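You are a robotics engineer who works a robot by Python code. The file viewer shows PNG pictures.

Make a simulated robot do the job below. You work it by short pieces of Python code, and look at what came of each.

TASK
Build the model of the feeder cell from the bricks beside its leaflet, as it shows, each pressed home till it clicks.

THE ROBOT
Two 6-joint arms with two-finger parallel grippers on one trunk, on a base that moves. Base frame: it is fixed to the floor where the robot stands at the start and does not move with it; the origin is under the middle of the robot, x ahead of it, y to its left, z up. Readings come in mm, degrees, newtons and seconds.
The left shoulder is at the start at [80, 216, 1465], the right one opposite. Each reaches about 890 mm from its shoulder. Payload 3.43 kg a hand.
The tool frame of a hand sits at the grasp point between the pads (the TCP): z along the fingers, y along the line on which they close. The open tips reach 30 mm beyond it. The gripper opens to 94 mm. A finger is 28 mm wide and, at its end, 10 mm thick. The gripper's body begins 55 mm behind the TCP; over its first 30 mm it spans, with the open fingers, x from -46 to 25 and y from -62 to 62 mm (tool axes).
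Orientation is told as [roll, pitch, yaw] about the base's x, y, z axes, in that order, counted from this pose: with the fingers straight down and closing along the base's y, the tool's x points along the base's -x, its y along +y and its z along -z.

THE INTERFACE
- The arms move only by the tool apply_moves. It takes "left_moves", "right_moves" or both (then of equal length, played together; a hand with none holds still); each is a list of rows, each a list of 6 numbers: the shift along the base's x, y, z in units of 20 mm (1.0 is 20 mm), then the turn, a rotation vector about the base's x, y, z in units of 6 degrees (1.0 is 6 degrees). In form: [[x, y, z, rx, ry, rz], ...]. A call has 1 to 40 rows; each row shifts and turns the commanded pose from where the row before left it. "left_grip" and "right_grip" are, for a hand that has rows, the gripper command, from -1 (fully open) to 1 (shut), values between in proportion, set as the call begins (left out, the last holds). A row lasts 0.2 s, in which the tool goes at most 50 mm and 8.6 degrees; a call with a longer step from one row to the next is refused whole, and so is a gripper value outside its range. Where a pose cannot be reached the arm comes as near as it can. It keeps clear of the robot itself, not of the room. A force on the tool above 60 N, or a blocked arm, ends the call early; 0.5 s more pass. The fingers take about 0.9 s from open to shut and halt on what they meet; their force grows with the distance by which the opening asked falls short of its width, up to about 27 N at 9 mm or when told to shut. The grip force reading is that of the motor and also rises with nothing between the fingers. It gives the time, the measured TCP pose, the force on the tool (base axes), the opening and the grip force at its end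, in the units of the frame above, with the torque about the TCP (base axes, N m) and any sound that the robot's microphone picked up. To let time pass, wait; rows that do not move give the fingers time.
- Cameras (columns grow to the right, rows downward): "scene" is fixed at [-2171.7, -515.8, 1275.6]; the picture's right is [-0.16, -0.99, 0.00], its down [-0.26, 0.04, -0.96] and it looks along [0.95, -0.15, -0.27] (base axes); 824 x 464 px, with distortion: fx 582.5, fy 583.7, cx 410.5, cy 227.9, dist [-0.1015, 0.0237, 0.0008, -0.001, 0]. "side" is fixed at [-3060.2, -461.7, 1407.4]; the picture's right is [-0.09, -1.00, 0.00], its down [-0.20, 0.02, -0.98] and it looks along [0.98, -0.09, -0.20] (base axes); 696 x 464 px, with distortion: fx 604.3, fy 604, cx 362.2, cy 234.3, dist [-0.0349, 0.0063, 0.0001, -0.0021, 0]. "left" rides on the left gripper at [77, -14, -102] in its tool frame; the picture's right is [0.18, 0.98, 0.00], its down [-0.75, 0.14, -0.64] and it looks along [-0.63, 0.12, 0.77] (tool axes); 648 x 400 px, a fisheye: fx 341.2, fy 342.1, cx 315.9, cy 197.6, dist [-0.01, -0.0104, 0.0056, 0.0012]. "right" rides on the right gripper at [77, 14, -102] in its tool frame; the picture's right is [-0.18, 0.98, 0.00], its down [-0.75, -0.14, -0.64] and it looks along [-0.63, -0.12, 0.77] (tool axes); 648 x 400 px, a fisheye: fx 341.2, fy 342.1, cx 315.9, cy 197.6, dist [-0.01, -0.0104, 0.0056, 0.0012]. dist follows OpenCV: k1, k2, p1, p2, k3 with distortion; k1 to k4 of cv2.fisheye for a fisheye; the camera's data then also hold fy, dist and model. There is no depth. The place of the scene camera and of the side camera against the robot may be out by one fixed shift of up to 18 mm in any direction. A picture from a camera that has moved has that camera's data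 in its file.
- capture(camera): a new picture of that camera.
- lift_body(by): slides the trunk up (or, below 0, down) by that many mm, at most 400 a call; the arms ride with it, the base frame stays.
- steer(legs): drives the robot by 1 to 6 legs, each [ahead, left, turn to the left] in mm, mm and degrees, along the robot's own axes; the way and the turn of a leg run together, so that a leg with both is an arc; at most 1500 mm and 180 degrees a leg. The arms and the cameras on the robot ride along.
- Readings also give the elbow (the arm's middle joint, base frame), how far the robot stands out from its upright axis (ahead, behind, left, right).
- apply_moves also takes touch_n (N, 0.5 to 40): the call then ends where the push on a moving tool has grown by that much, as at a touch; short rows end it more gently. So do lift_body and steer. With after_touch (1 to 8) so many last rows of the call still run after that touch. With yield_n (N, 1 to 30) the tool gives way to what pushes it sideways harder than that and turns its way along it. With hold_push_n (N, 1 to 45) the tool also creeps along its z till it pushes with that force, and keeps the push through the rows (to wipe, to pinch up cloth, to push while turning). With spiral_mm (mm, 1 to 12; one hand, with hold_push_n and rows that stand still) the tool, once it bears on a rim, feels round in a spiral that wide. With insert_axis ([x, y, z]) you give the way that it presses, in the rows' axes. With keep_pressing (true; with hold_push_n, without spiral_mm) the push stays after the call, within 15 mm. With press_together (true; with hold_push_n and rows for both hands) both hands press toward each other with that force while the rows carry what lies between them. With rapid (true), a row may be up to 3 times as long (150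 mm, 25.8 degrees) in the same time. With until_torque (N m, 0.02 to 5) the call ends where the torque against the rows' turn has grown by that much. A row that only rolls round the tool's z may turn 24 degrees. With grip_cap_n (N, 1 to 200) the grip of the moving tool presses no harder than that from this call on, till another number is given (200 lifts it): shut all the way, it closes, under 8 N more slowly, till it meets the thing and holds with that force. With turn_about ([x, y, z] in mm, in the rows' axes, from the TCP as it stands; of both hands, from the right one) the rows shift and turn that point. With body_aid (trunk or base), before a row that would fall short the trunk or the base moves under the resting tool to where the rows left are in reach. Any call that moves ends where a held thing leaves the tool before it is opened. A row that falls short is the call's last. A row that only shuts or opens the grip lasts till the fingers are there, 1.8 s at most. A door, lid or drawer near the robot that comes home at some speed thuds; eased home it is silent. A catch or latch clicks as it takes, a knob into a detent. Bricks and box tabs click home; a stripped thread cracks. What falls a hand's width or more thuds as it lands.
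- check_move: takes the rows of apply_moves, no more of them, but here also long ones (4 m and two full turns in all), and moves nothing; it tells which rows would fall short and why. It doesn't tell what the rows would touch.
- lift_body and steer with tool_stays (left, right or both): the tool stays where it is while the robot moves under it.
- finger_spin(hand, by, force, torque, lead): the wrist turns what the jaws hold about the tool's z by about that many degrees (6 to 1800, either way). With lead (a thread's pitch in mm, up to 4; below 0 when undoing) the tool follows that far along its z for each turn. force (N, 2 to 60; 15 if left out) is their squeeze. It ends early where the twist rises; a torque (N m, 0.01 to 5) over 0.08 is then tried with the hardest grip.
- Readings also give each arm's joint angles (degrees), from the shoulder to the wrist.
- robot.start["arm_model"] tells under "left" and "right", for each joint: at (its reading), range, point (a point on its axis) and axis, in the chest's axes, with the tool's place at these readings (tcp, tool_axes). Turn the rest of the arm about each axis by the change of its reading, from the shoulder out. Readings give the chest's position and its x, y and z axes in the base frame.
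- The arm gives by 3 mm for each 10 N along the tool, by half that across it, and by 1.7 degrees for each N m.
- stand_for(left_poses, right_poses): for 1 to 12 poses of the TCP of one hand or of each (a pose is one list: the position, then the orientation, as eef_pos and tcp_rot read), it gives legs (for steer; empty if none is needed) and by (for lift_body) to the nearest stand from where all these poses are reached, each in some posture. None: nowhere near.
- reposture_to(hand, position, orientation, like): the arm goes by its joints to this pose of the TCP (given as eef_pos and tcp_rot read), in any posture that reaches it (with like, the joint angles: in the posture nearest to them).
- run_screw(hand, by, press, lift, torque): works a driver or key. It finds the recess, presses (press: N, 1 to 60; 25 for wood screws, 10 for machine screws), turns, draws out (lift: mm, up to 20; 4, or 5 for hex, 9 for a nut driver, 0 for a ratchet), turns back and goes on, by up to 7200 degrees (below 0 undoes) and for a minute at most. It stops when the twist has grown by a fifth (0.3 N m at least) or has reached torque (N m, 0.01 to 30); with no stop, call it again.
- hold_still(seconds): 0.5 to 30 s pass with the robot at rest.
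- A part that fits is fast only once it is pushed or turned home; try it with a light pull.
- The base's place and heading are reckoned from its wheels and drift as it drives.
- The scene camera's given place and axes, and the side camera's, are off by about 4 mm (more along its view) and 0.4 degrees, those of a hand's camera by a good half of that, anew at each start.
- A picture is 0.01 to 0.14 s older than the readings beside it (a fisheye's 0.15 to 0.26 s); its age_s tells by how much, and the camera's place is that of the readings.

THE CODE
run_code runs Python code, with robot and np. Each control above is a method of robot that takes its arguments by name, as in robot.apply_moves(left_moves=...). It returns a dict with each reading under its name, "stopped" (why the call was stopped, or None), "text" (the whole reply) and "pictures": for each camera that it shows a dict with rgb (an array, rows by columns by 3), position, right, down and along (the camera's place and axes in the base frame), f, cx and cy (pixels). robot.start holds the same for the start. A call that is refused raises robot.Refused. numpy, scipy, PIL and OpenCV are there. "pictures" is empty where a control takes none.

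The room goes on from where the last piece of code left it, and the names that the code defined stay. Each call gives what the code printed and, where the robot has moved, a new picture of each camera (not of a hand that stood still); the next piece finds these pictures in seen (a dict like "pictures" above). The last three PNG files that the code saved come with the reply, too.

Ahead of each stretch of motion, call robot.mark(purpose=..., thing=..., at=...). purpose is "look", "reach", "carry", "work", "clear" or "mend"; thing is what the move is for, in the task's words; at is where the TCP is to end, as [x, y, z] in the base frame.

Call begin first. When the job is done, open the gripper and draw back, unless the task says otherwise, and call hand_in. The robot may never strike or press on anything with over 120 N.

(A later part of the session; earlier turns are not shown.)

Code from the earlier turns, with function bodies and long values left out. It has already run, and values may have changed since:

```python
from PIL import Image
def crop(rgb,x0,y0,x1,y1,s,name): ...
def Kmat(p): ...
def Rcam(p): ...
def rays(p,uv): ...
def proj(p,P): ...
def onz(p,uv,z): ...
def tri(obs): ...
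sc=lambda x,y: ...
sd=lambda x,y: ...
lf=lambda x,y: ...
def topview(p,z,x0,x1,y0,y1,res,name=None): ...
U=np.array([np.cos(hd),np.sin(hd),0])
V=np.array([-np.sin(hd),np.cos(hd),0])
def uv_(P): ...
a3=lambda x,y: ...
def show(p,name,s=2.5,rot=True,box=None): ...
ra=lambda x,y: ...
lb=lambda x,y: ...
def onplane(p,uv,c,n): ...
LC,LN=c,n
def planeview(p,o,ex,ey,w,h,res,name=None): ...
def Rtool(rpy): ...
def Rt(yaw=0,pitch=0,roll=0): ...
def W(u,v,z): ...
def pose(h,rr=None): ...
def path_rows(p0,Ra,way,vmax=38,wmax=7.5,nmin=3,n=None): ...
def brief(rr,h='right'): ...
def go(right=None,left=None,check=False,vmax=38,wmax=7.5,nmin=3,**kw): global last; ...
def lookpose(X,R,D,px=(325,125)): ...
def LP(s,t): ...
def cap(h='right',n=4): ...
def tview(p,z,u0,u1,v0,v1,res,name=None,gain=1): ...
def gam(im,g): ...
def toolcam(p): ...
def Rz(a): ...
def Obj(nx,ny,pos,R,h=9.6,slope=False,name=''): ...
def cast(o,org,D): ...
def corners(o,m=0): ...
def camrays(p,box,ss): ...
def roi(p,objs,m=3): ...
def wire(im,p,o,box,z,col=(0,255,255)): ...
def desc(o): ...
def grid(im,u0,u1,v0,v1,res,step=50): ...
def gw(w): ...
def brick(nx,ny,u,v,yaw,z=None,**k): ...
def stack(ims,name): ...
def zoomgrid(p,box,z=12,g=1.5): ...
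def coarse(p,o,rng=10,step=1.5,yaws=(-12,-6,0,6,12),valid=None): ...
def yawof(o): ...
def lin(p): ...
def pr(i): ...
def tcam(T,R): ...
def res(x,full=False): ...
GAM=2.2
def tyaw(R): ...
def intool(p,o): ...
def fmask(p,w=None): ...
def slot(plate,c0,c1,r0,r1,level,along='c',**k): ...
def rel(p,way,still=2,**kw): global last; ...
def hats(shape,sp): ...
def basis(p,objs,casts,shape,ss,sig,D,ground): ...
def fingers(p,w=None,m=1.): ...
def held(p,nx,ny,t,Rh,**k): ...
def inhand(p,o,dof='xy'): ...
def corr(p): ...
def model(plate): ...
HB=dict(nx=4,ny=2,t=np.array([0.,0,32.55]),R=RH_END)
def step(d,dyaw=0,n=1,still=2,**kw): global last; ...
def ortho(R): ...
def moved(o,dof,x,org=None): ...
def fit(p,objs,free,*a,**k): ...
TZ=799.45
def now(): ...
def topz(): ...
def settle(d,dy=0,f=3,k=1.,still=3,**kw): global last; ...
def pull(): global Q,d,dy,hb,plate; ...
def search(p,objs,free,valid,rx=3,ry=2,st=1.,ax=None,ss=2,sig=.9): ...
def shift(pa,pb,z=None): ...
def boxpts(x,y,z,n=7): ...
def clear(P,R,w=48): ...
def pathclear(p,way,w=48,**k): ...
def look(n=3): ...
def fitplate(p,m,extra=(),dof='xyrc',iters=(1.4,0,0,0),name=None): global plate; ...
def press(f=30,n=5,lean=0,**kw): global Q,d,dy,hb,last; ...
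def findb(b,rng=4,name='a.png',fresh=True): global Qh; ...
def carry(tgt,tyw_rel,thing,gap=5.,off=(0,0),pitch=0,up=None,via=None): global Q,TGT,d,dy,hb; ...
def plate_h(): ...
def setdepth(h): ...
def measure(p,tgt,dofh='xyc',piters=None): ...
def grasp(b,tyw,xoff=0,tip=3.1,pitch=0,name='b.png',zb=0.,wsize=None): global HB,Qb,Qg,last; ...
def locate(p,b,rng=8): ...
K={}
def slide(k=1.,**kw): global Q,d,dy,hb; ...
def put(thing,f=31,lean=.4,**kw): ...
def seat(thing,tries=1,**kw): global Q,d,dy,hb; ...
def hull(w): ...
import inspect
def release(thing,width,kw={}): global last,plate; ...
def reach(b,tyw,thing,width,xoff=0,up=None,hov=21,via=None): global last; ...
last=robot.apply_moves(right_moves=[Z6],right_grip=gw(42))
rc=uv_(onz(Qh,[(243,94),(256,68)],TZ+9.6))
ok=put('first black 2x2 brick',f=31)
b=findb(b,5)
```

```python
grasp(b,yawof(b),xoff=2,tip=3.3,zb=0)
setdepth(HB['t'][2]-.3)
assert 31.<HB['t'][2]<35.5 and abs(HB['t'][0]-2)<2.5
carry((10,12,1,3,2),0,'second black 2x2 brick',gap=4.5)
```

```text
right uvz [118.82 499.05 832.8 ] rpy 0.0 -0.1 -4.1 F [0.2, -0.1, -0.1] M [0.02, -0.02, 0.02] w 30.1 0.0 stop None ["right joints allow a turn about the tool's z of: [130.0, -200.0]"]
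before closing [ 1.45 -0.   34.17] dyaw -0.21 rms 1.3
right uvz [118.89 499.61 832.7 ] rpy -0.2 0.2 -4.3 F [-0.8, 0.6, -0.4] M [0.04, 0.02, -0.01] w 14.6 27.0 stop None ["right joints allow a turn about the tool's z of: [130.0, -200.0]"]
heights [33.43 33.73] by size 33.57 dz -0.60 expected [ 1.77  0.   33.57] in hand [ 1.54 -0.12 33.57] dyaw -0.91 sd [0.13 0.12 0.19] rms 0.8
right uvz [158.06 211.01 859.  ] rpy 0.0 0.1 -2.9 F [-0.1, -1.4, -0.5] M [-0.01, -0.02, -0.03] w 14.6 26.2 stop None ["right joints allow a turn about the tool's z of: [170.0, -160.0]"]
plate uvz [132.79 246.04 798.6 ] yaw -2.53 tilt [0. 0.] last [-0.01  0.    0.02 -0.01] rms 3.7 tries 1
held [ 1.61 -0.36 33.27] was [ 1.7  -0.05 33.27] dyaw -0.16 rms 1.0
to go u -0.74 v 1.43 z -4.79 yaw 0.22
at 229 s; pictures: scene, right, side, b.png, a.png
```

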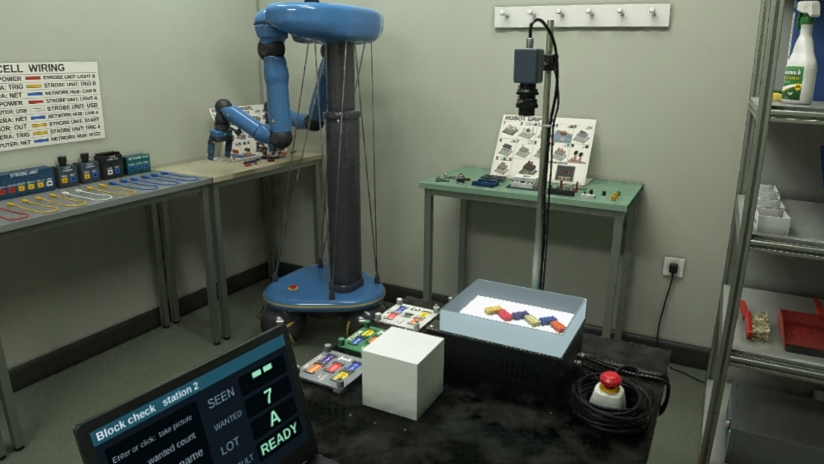

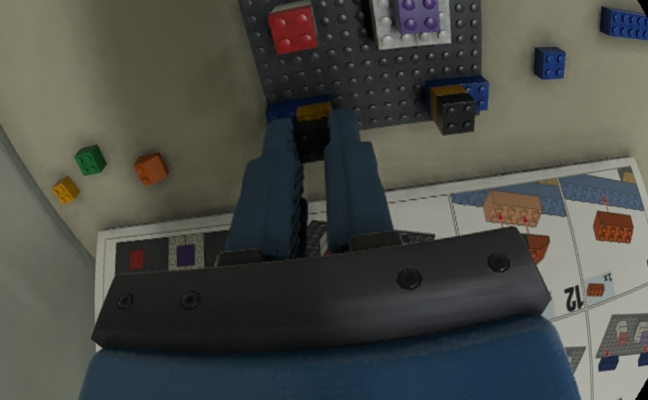

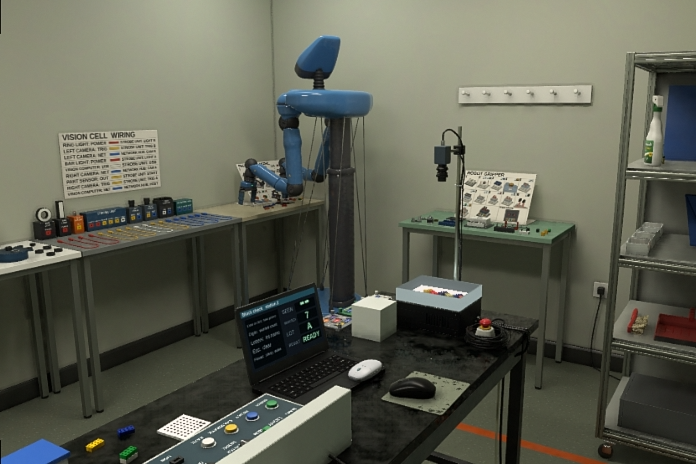

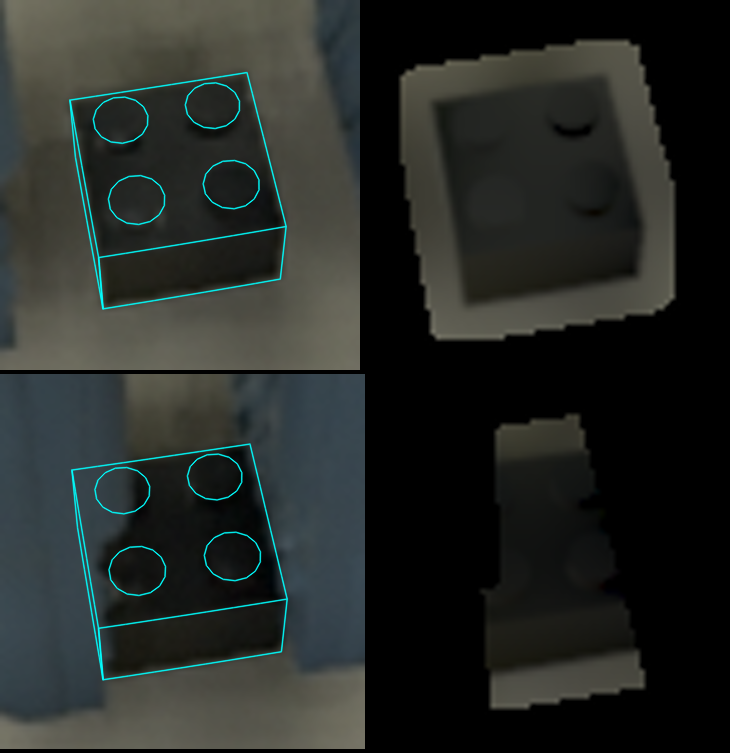

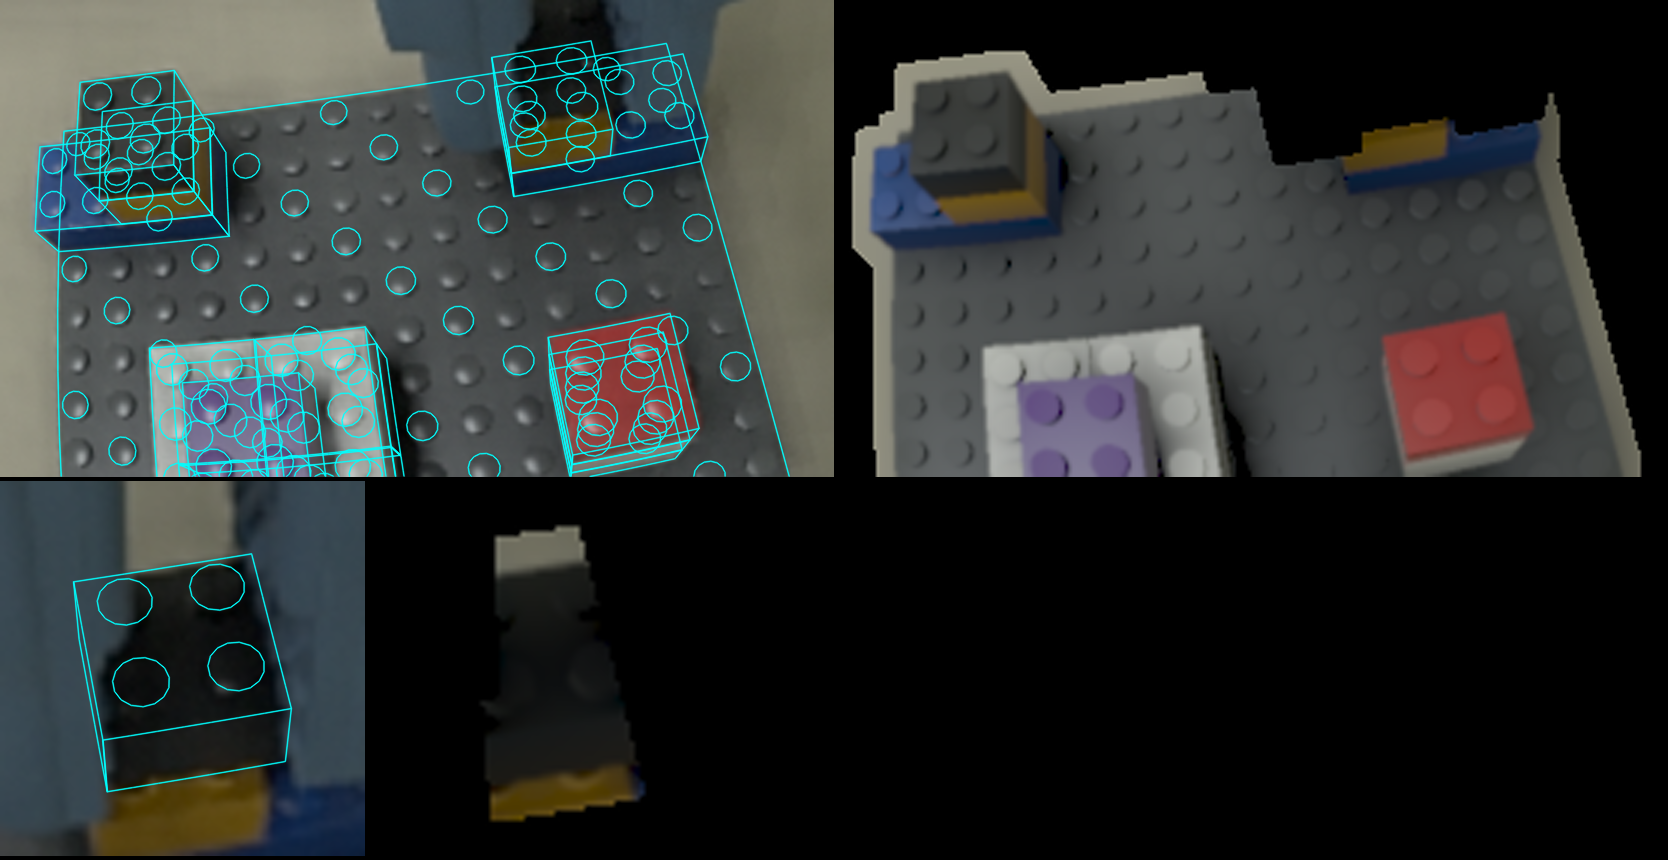

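```python
RMS_OK=4.1
ok=put('second black 2x2 brick',f=31); print(ok)
```

```text
right uvz [157.03 213.   857.8 ] rpy 0.0 -0.1 -2.9 F [-0.6, 0.3, 0.0] M [-0.01, 0.01, 0.0] w 14.6 27.1 stop None ["right joints allow a turn about the tool's z of: [170.0, -160.0]"]
right uvz [156.36 212.23 855.8 ] rpy 0.0 -0.1 -2.8 F [-0.3, 1.2, 5.1] M [0.02, -0.03, 0.01] w 14.6 26.7 stop None ["right joints allow a turn about the tool's z of: [170.0, -160.0]"]
plate uvz [131.91 245.74 799.06] yaw -2.80 tilt [0. 0.] last [-0.01 -0.03  0.01 -0.02] rms 3.5 tries 1
held [ 1.64 -0.63 33.27] was [ 1.7  -0.05 33.27] dyaw 0.09 rms 1.1
to go u -0.45 v 0.18 z -0.44 yaw -0.09
right uvz [157.34 212.6  853.2 ] rpy -0.1 0.2 -2.9 F [-1.5, -3.0, 31.9] M [-0.17, 0.14, 0.01] w 14.6 27.0 stop None ["right joints allow a turn about the tool's z of: [170.0, -160.0]", 'heard: click']
right uvz [157.1  212.42 853.3 ] rpy 0.2 -0.1 -2.5 F [-0.4, 0.1, 2.2] M [0.04, 0.02, 0.01] w 14.6 27.0 stop None ["right joints allow a turn about the tool's z of: [170.0, -160.0]"]
plate uvz [133.44 245.66 798.89] yaw -2.89 tilt [0. 0.] last [ 0.02  0.01 -0.03  0.02] rms 3.5 tries 1
held [ 1.58 -0.52 33.27] was [ 1.7  -0.05 33.27] dyaw 0.05 rms 1.1
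to go u -0.59 v 0.17 z 0.82 yaw -0.41
CLICK
True
at 233 s; pictures: scene, right, side, a.png
```

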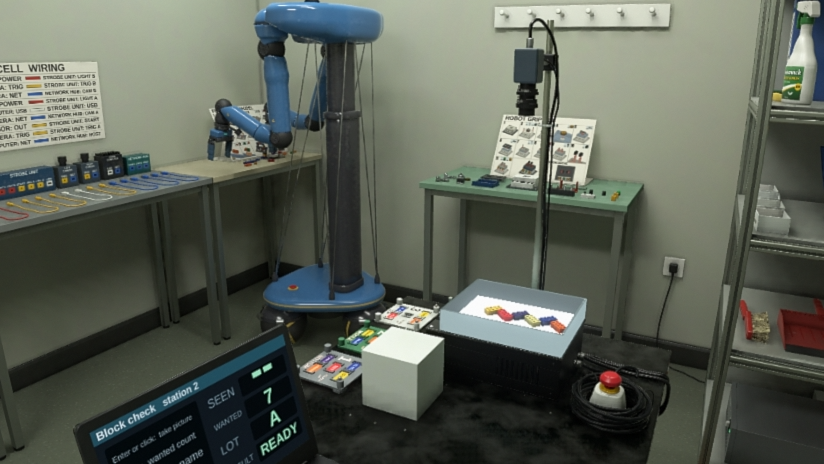

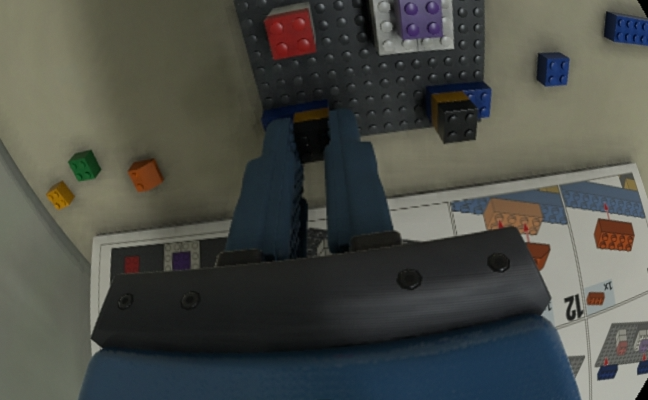

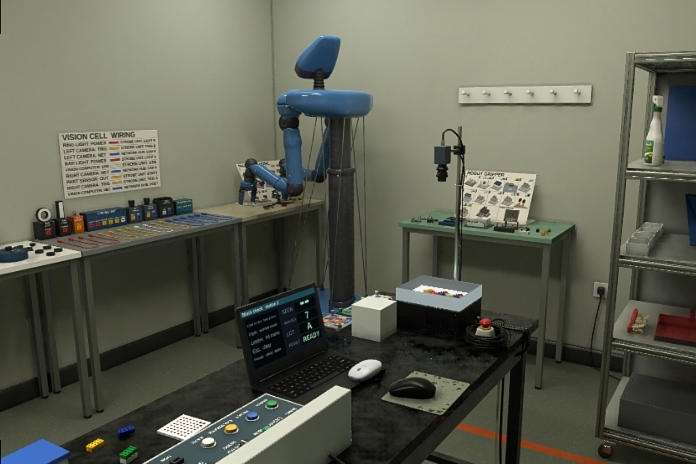

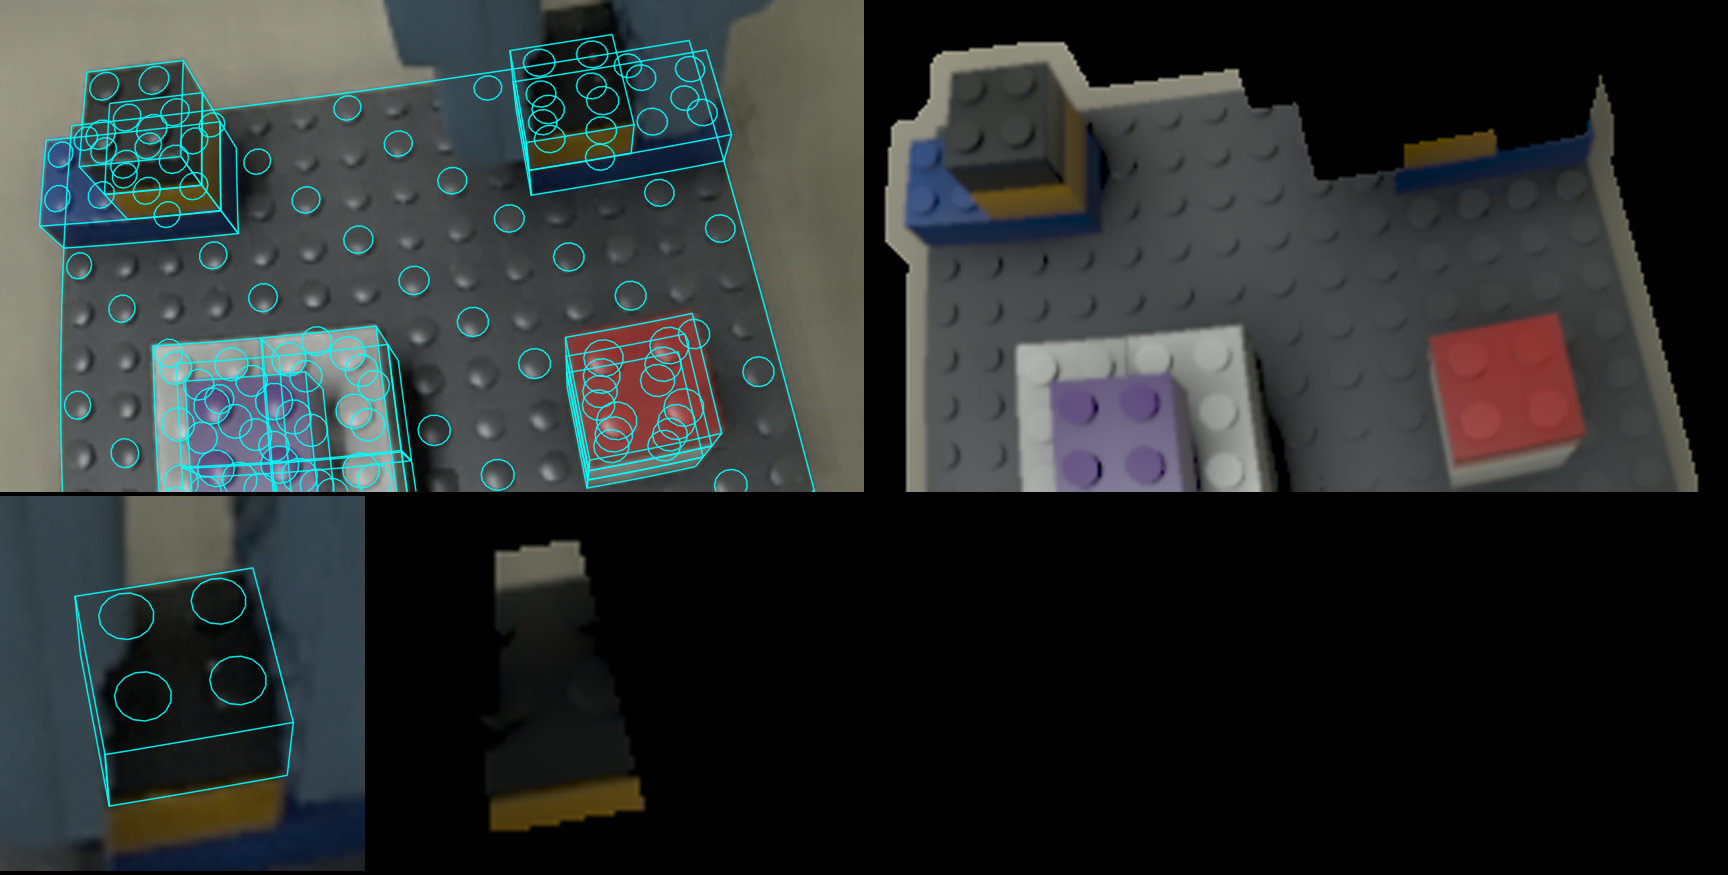

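```python
b=K['y2']; print(clear(b['pos']+[0,0,33]+U*2,Rt(yawof(b)),30), uv_(last['right_elbow']))
release('second black 2x2 brick',26)
reach(b,yawof(b),'third yellow 2x2 brick',30,xoff=2)
print(uv_(last['right_elbow']))
b=findb(b,5)
```

```text
(21.457572462997714, 28.175268377530166) [[-155.92  247.03 1002.3 ]]
right uvz [156.71 213.25 855.2 ] rpy 0.1 -0.1 -2.5 F [-0.8, 0.3, -0.2] M [-0.02, -0.01, -0.01] w 25.7 0.0 stop None ["right joints allow a turn about the tool's z of: [170.0, -160.0]"]
right uvz [161.01  24.22 854.2 ] rpy -0.1 0.0 5.8 F [-1.7, 1.3, 0.6] M [-0.1, -0.13, -0.04] w 29.4 0.0 stop None ["right joints allow a turn about the tool's z of: [200.0, -130.0]"]
[[-117.07  172.4  1034.2 ]]
brick uvz [160.89  24.66 799.45] yaw 5.93 tilt [0. 0.] | free depth uvz [161.52  24.6  798.17] yaw 5.93 tilt [0. 0.] rms 2.5 tp [162.17  24.62 853.63]
at 236 s; pictures: scene, right, side, a.png
```

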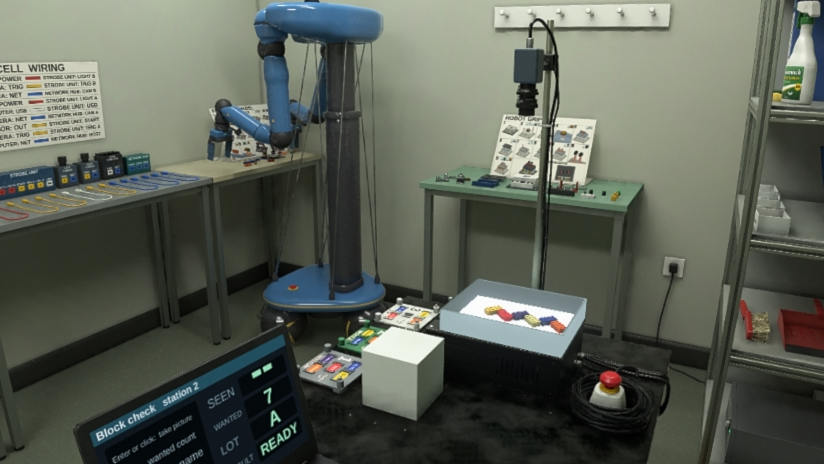

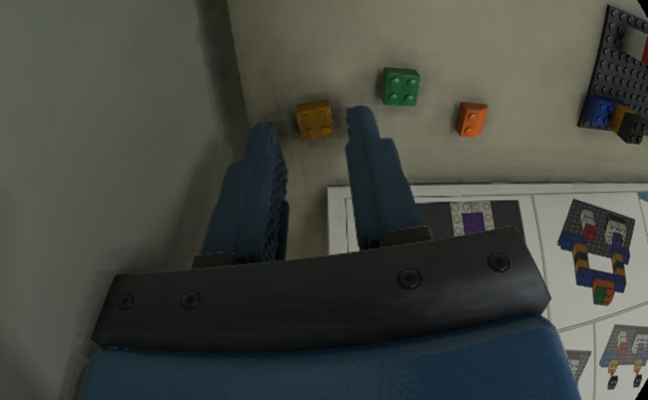

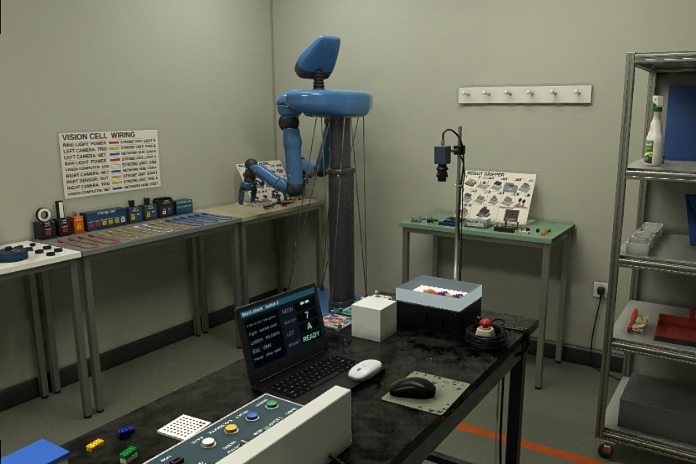

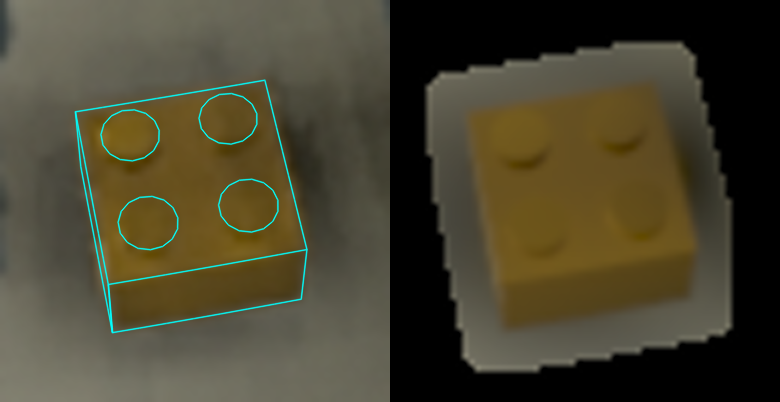

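```python
print(last['right_mean force'], last['right_force'], last['right_moment'])
r=robot.hold_still(seconds=.5); print(r['right_mean force'],r['right_moment'], np.array(r['right_mean force'])@V, np.array(r['right_mean force'])@U)
print('table edge',uv_(onz(Qh,[(228,5),(238,80),(245,118)],TZ)))
Qh=look()
Image.fromarray(gam(lin(Qh),1.5*GAM)[:,:360]).resize((1080,1200),Image.LANCZOS).save('b.png')
```

```text
[-1.55, 1.1, 0.4] [-1.7, 1.3, 0.6] [-0.1, -0.13, -0.04]
[-1.58, 1.35, 0.41] [-0.07, -0.13, -0.06] 2.0756946863395065 0.1019390460124982
table edge [[100.76  -8.69 799.45]
 [138.02 -10.45 799.45]
 [158.91 -10.85 799.45]]
at 237 s; pictures: scene, side, b.png
```

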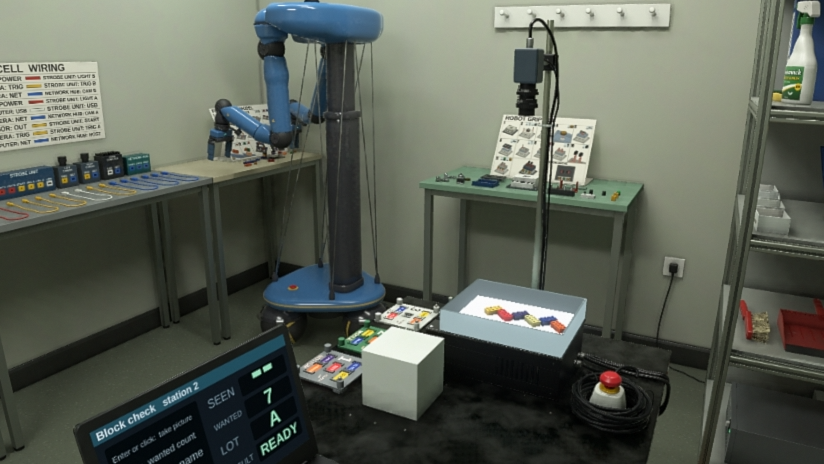

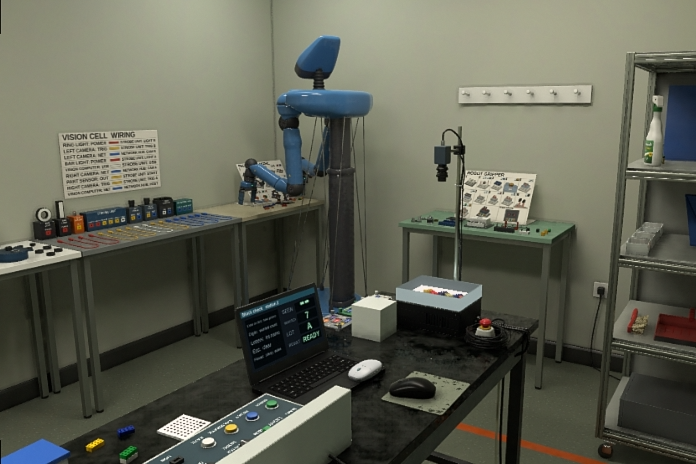

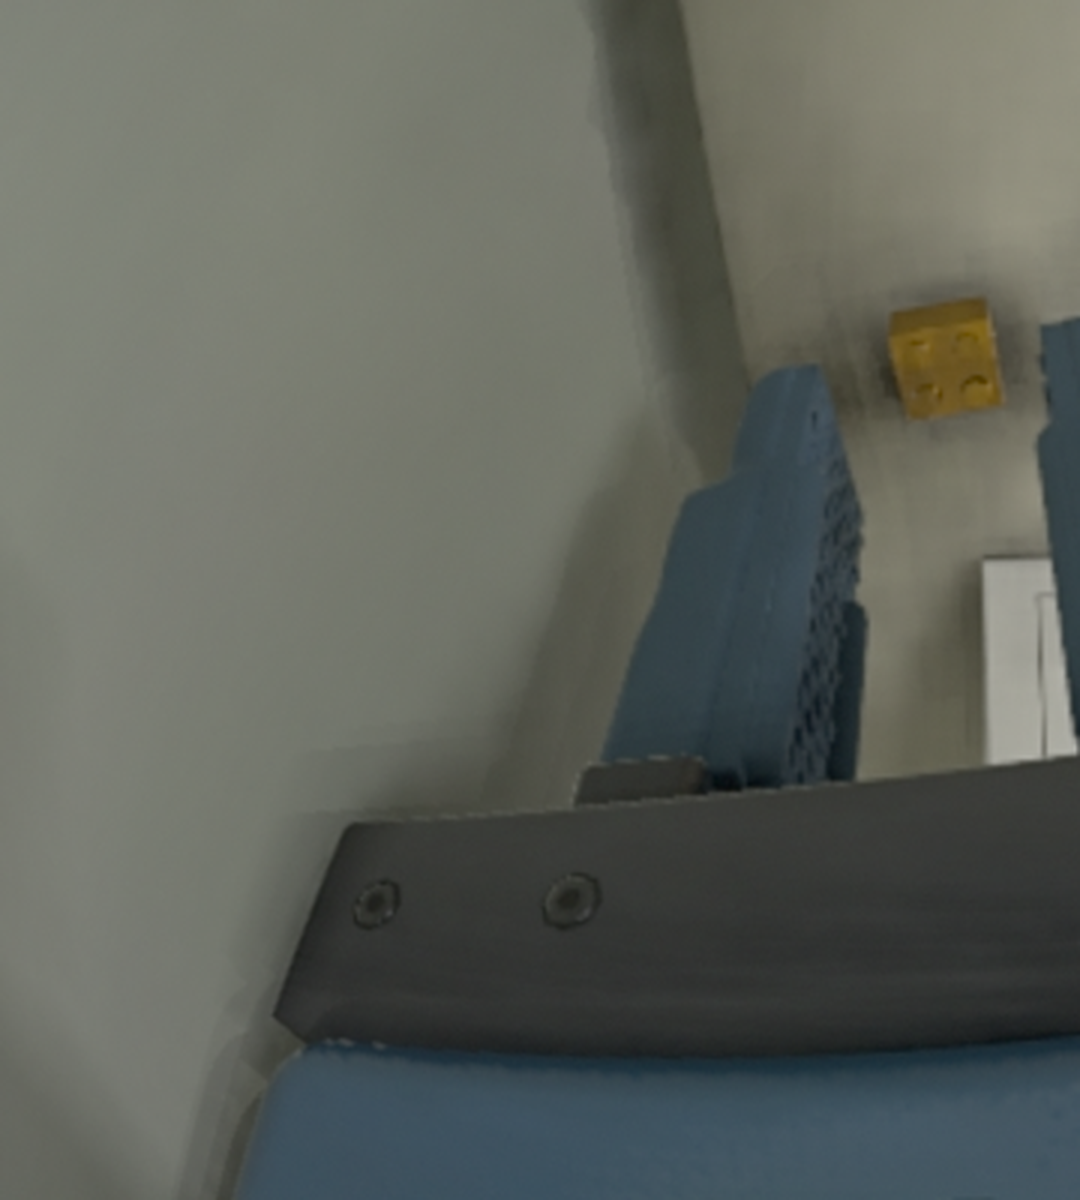

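```python
src=inspect.getsource(grasp).replace("wsize=None):","wsize=None,yoff=0.):").replace("-R[:,2]*30\n","-R[:,2]*30+R[:,1]*yoff\n")
exec(src)
GRASP_SRC=src
def clear(P,R,w=48):
    X=P+hull(w)@R.T; g=uv_(X); a=np.maximum((X-LC)@LN,0); b_=np.maximum(g[:,1]-458,0)+np.maximum(12-g[:,1],0); c_=np.maximum(g[:,2]-1070,0)
    return float(np.sqrt(a*a+b_*b_+c_*c_).min()), float(g[:,1].min()+43+22)   # second value: 22 means touching the wall
for k in ('green','slope'):
    K[k]=locate(Qh,K[k],3)
b=findb(b,3,fresh=False)
grasp(b,yawof(b),xoff=2,tip=3.3,zb=-1,yoff=3.5)
```

```text
uvz [146.03  66.17 799.45] yaw -5.48 tilt [0. 0.] rms 2.9
uvz [165.09 107.49 799.45] yaw -5.66 tilt [0. 0.] rms 3.0
brick uvz [160.86  24.86 799.45] yaw 6.66 tilt [0. 0.] | free depth uvz [160.85  24.86 799.48] yaw 6.60 tilt [0. 0.] rms 2.6 tp [162.18  24.64 853.64]
right uvz [162.29  28.11 831.9 ] rpy 0.3 0.2 6.4 F [0.0, -0.3, 0.6] M [0.01, 0.0, -0.01] w 29.4 0.1 stop None ["right joints allow a turn about the tool's z of: [200.0, -130.0]"]
before closing [ 1.2  -2.9  33.61] dyaw -1.24 rms 2.3
right uvz [162.51  28.16 831.8 ] rpy 0.3 0.2 6.4 F [-0.2, -0.1, -0.4] M [-0.01, 0.02, -0.03] w 14.9 27.0 stop None ["right joints allow a turn about the tool's z of: [200.0, -130.0]"]
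heights [32.86 32.79] by size 33.58 dz -0.03 expected [ 1.66  0.   32.78] in hand [ 1.68  0.23 32.79] dyaw -0.12 sd [0.07 0.06 0.39] rms 2.0
at 239 s; pictures: scene, right, side, a.png, b.png
```

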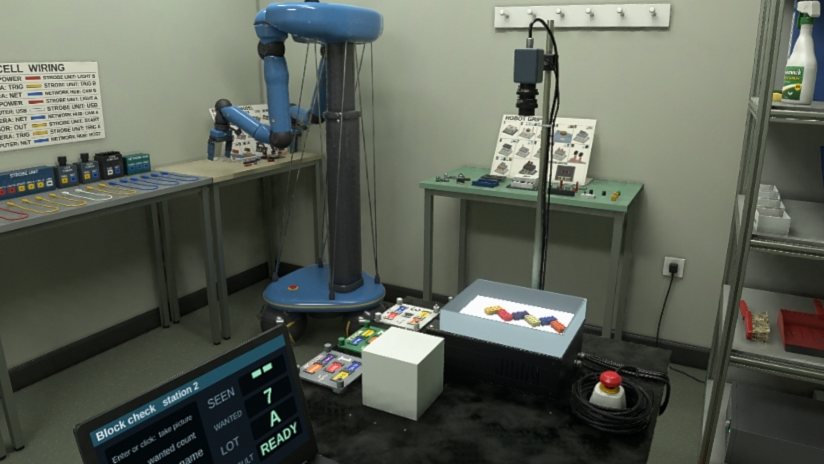

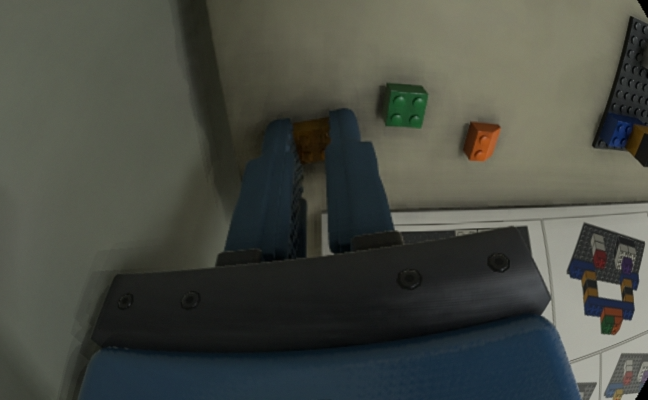

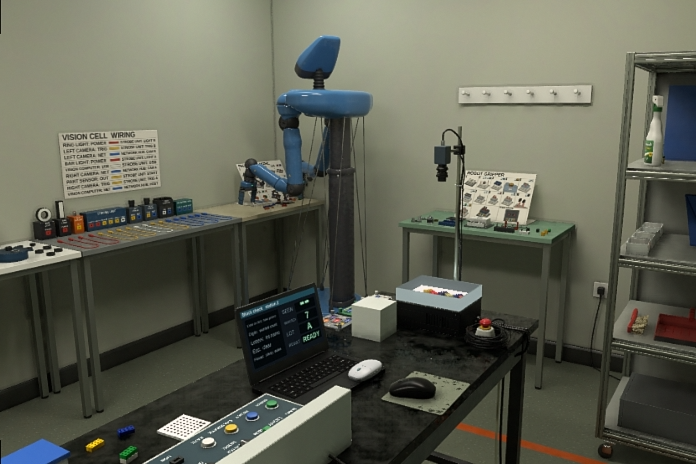

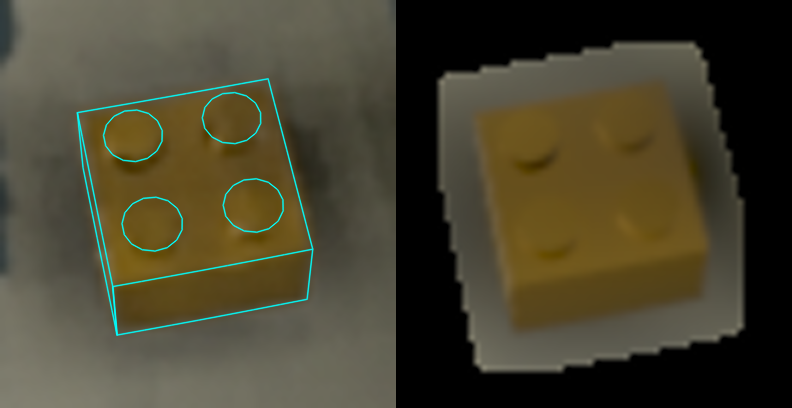

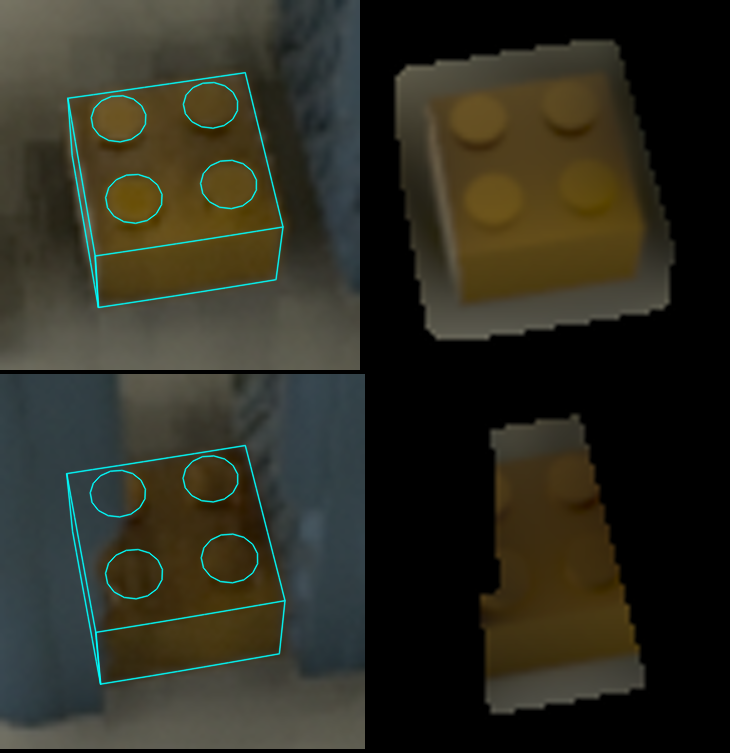

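```python
CARRY_SRC=inspect.getsource(carry).replace("via=None):","via=None,out=np.zeros(3)):").replace("way=[(np.r_[p['tp'][:2],zc+8],p['tR'])]","way=[(np.r_[p['tp'][:2],zc+8]+out,p['tR'])]")
exec(CARRY_SRC)
setdepth(HB['t'][2]-.4)
carry((10,12,1,3,3),0,'third yellow 2x2 brick',gap=4.5,out=V*18)
```

```text
right uvz [158.57 211.66 869.4 ] rpy 0.0 -0.2 -2.5 F [0.2, 0.2, 0.3] M [0.0, -0.02, 0.0] w 14.8 27.3 stop None ["right joints allow a turn about the tool's z of: [170.0, -160.0]"]
plate uvz [132.38 245.72 800.64] yaw -2.78 tilt [0. 0.] last [-0.01 -0.02 -0.   -0.02] rms 3.4 tries 1
held [ 2.09 -0.3  32.39] was [ 1.91 -0.05 32.39] dyaw 0.53 rms 2.8
to go u -1.50 v 0.76 z -4.33 yaw -0.43
at 242 s; pictures: scene, right, side, a.png
```

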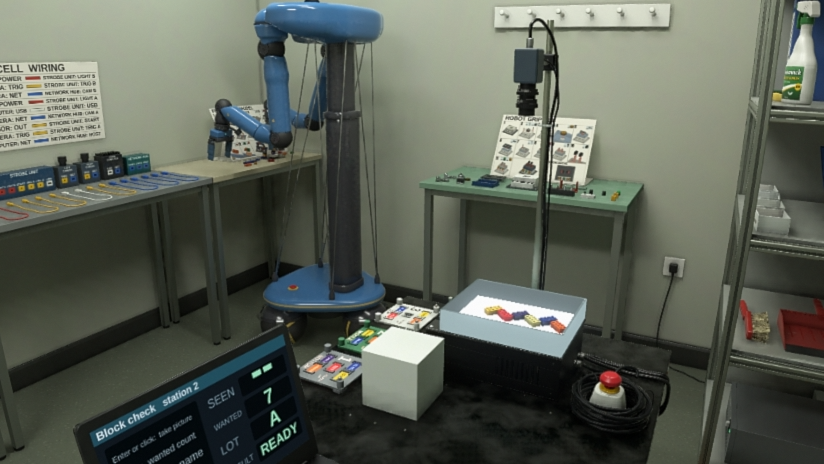

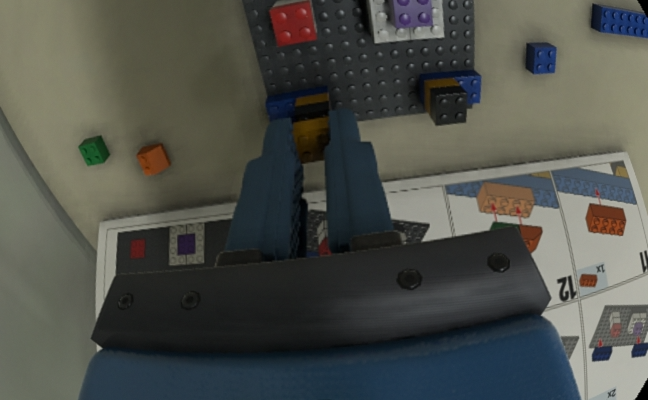

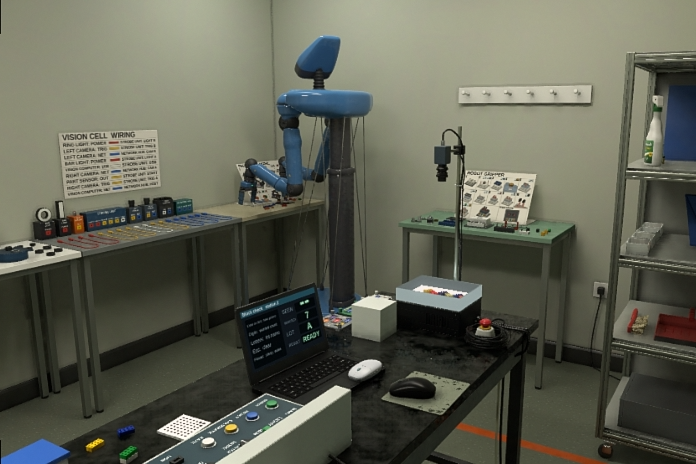

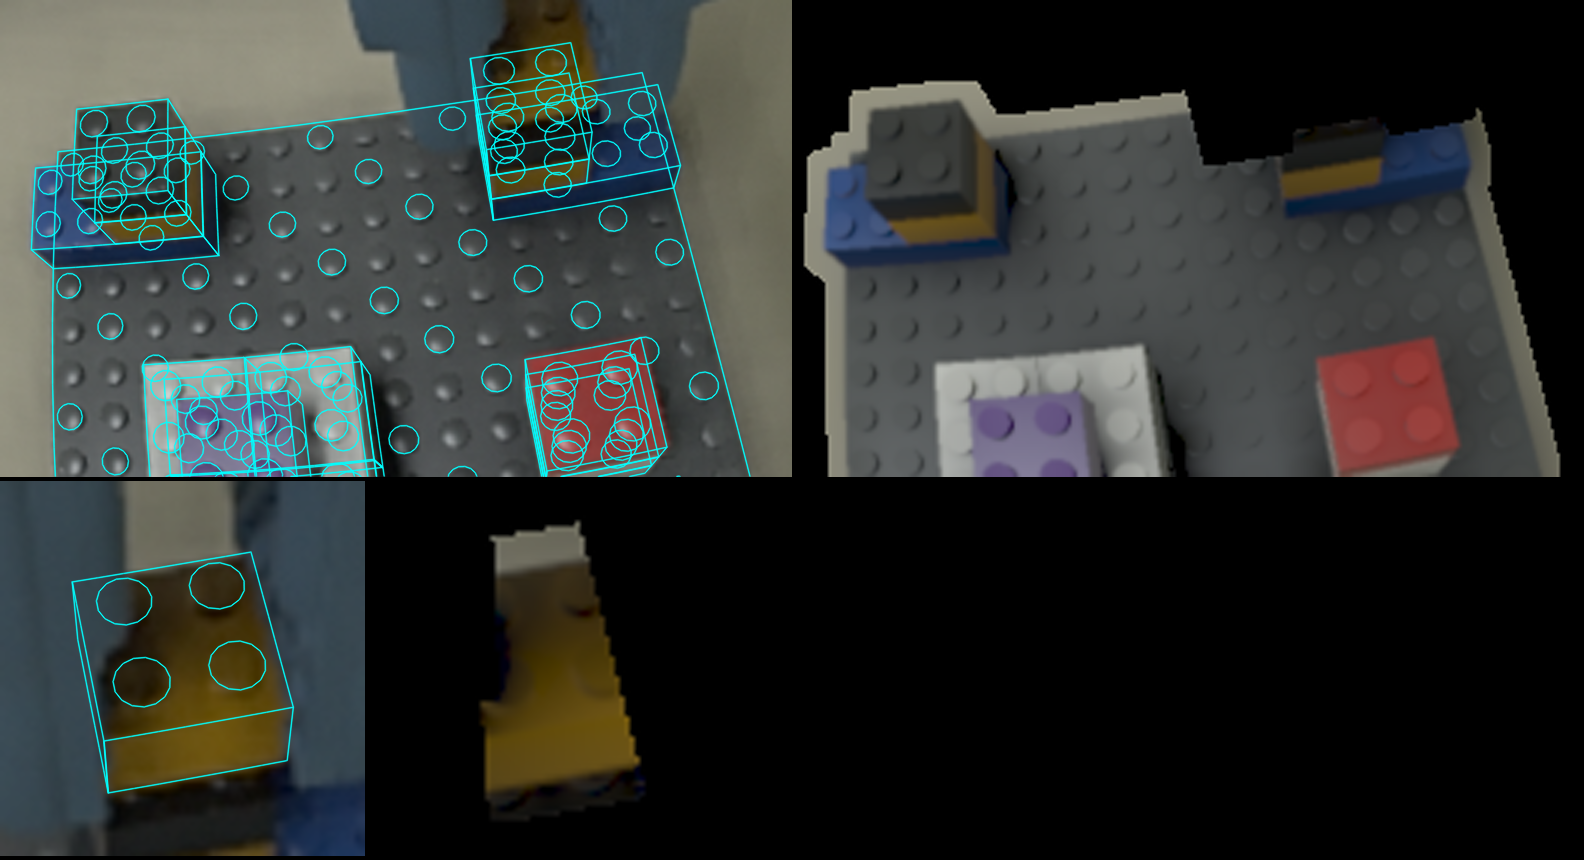

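```python
ok=put('third yellow 2x2 brick',f=31); print(ok)
```

```text
right uvz [156.77 213.17 868.3 ] rpy 0.0 -0.2 -2.5 F [0.3, -1.1, -0.1] M [0.02, 0.0, -0.02] w 14.8 26.8 stop None ["right joints allow a turn about the tool's z of: [170.0, -160.0]"]
right uvz [157.83 213.11 865.7 ] rpy 0.0 -0.2 -2.5 F [0.4, 0.1, 3.9] M [-0.02, 0.02, -0.01] w 14.8 27.2 stop None ["right joints allow a turn about the tool's z of: [170.0, -160.0]"]
plate uvz [132.54 245.89 799.39] yaw -2.80 tilt [0. 0.] last [-0.   -0.01 -0.   -0.01] rms 3.5 tries 1
held [ 2.08 -0.33 32.38] was [ 1.91 -0.05 32.39] dyaw 0.47 rms 2.8
to go u -0.47 v -0.03 z -1.79 yaw -0.45
right uvz [156.7  212.11 866.  ] rpy 0.0 -0.2 -2.5 F [-0.3, -0.1, 6.2] M [-0.03, 0.04, 0.0] w 14.8 26.9 stop None ["right joints allow a turn about the tool's z of: [170.0, -160.0]"]
plate uvz [132.45 245.12 799.61] yaw -2.35 tilt [0. 0.] last [ 0.01 -0.01 -0.03  0.01] rms 3.3 tries 1
held [ 2.12 -0.38 32.39] was [ 1.91 -0.05 32.39] dyaw 0.45 rms 2.7
to go u -0.04 v 0.19 z -1.29 yaw 0.01
right uvz [156.15 213.32 864.1 ] rpy -0.2 0.0 -2.7 F [-0.4, -1.5, 31.4] M [-0.16, 0.08, 0.01] w 14.8 26.6 stop None ["right joints allow a turn about the tool's z of: [170.0, -160.0]", 'heard: click']
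right uvz [156.13 213.18 864.3 ] rpy 0.0 0.0 -2.8 F [0.0, 0.5, 0.0] M [0.06, -0.02, -0.02] w 14.8 27.1 stop None ["right joints allow a turn about the tool's z of: [170.0, -160.0]"]
plate uvz [132.06 245.53 799.75] yaw -2.35 tilt [0. 0.] last [-0.01 -0.01  0.01 -0.01] rms 3.4 tries 1
held [ 2.09 -0.37 32.39] was [ 1.91 -0.05 32.39] dyaw 0.39 rms 2.5
to go u -0.05 v 0.16 z -0.03 yaw 0.41
CLICK
True
at 247 s; pictures: scene, right, side, a.png
```

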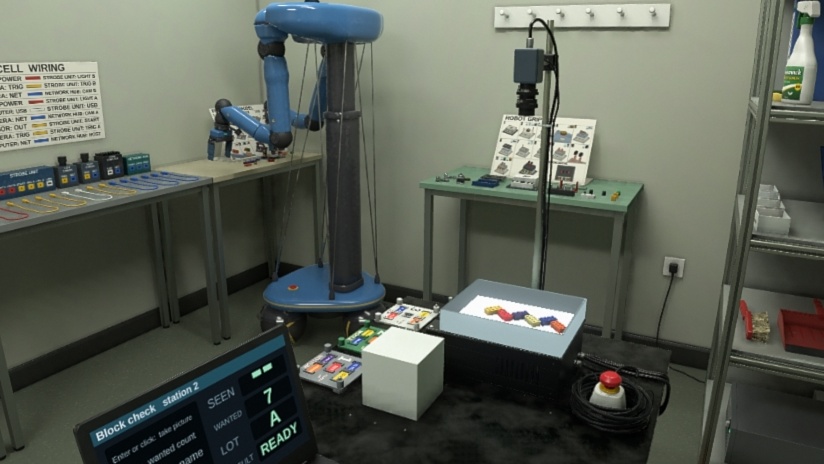

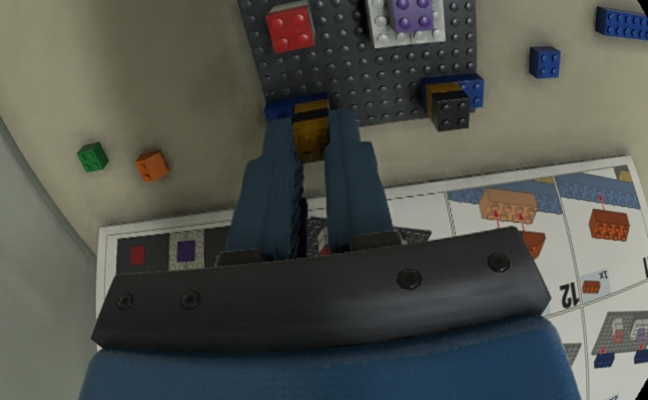

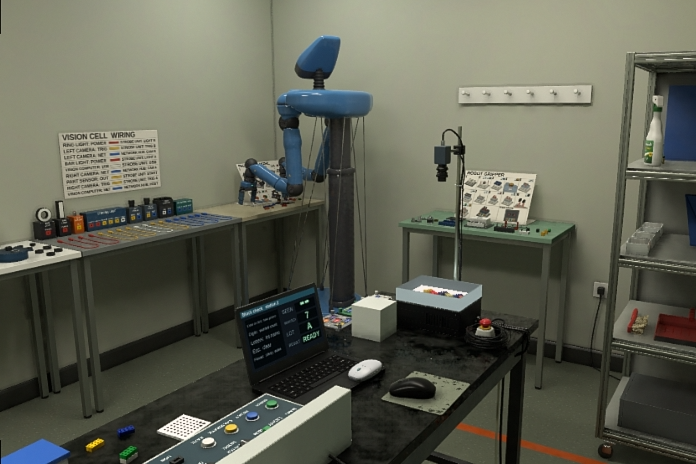

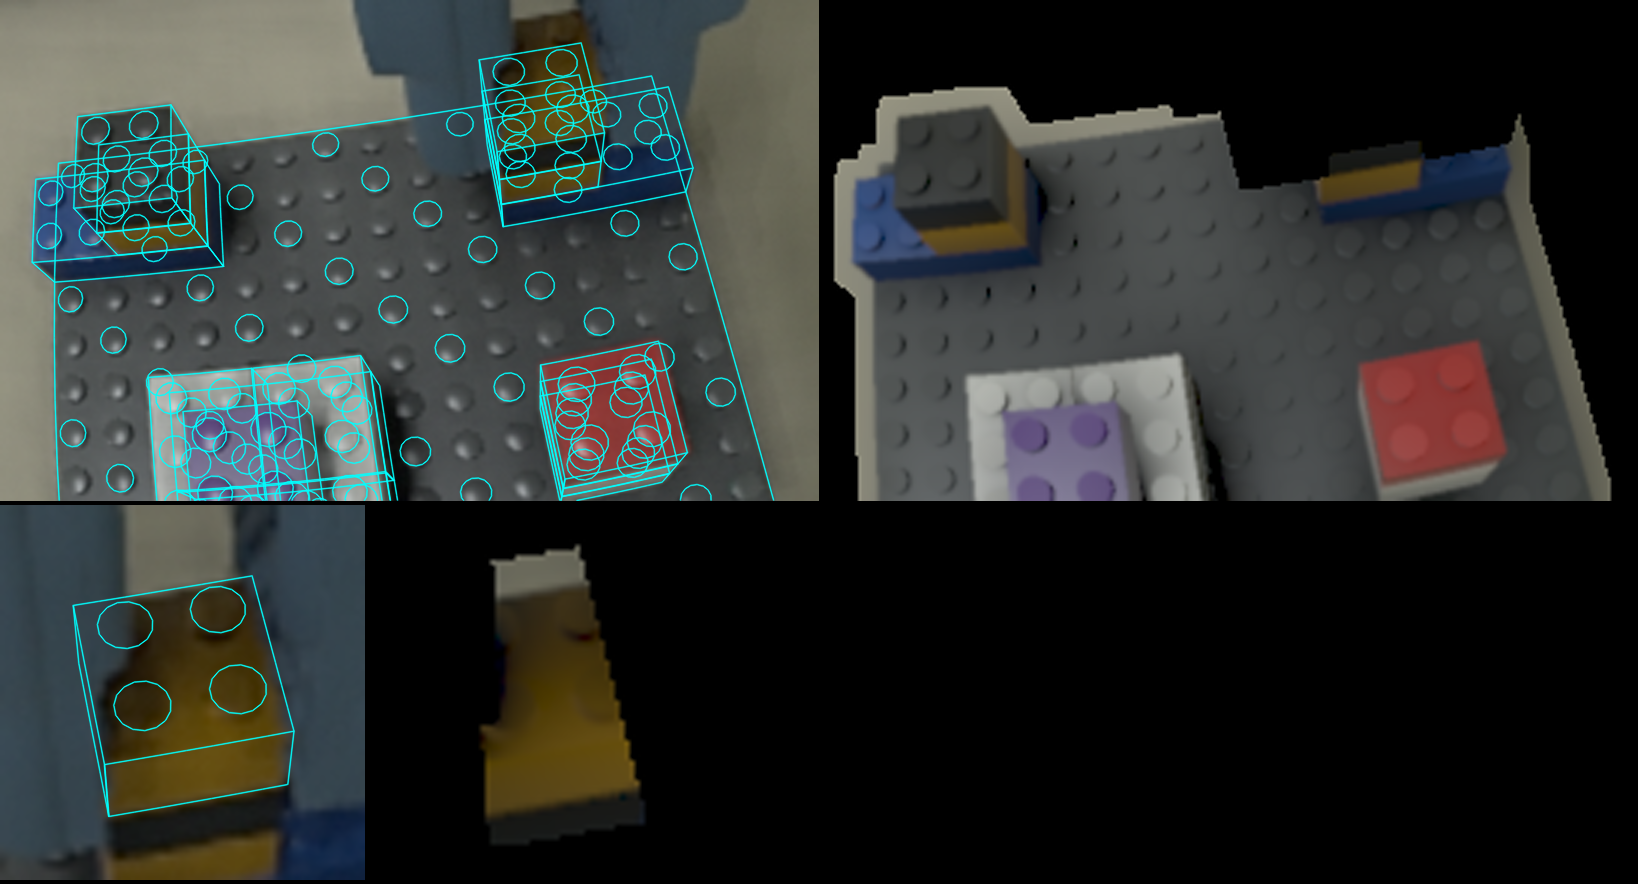

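```python
release('third yellow 2x2 brick',26)
b=K['y3']
reach(b,yawof(b),'fourth yellow 2x2 brick',31,xoff=2)
b=findb(b,5)
```

```text
right uvz [157.47 211.94 864.6 ] rpy -0.1 0.0 -2.8 F [0.3, 0.0, 0.2] M [0.02, -0.01, 0.0] w 25.8 0.0 stop None ["right joints allow a turn about the tool's z of: [170.0, -160.0]"]
right uvz [ 76.83 441.7  853.7 ] rpy -0.2 0.3 43.7 F [-0.4, -0.9, -0.1] M [0.01, 0.02, -0.01] w 31.0 0.1 stop None ["right joints allow a turn about the tool's z of: [190.0, -150.0]"]
brick uvz [ 76.06 440.81 799.45] yaw 43.38 tilt [0. 0.] | free depth uvz [ 75.85 440.7  799.95] yaw 43.31 tilt [0. 0.] rms 2.5 tp [ 76.82 441.54 853.62]
at 250 s; pictures: scene, right, side, a.png
```

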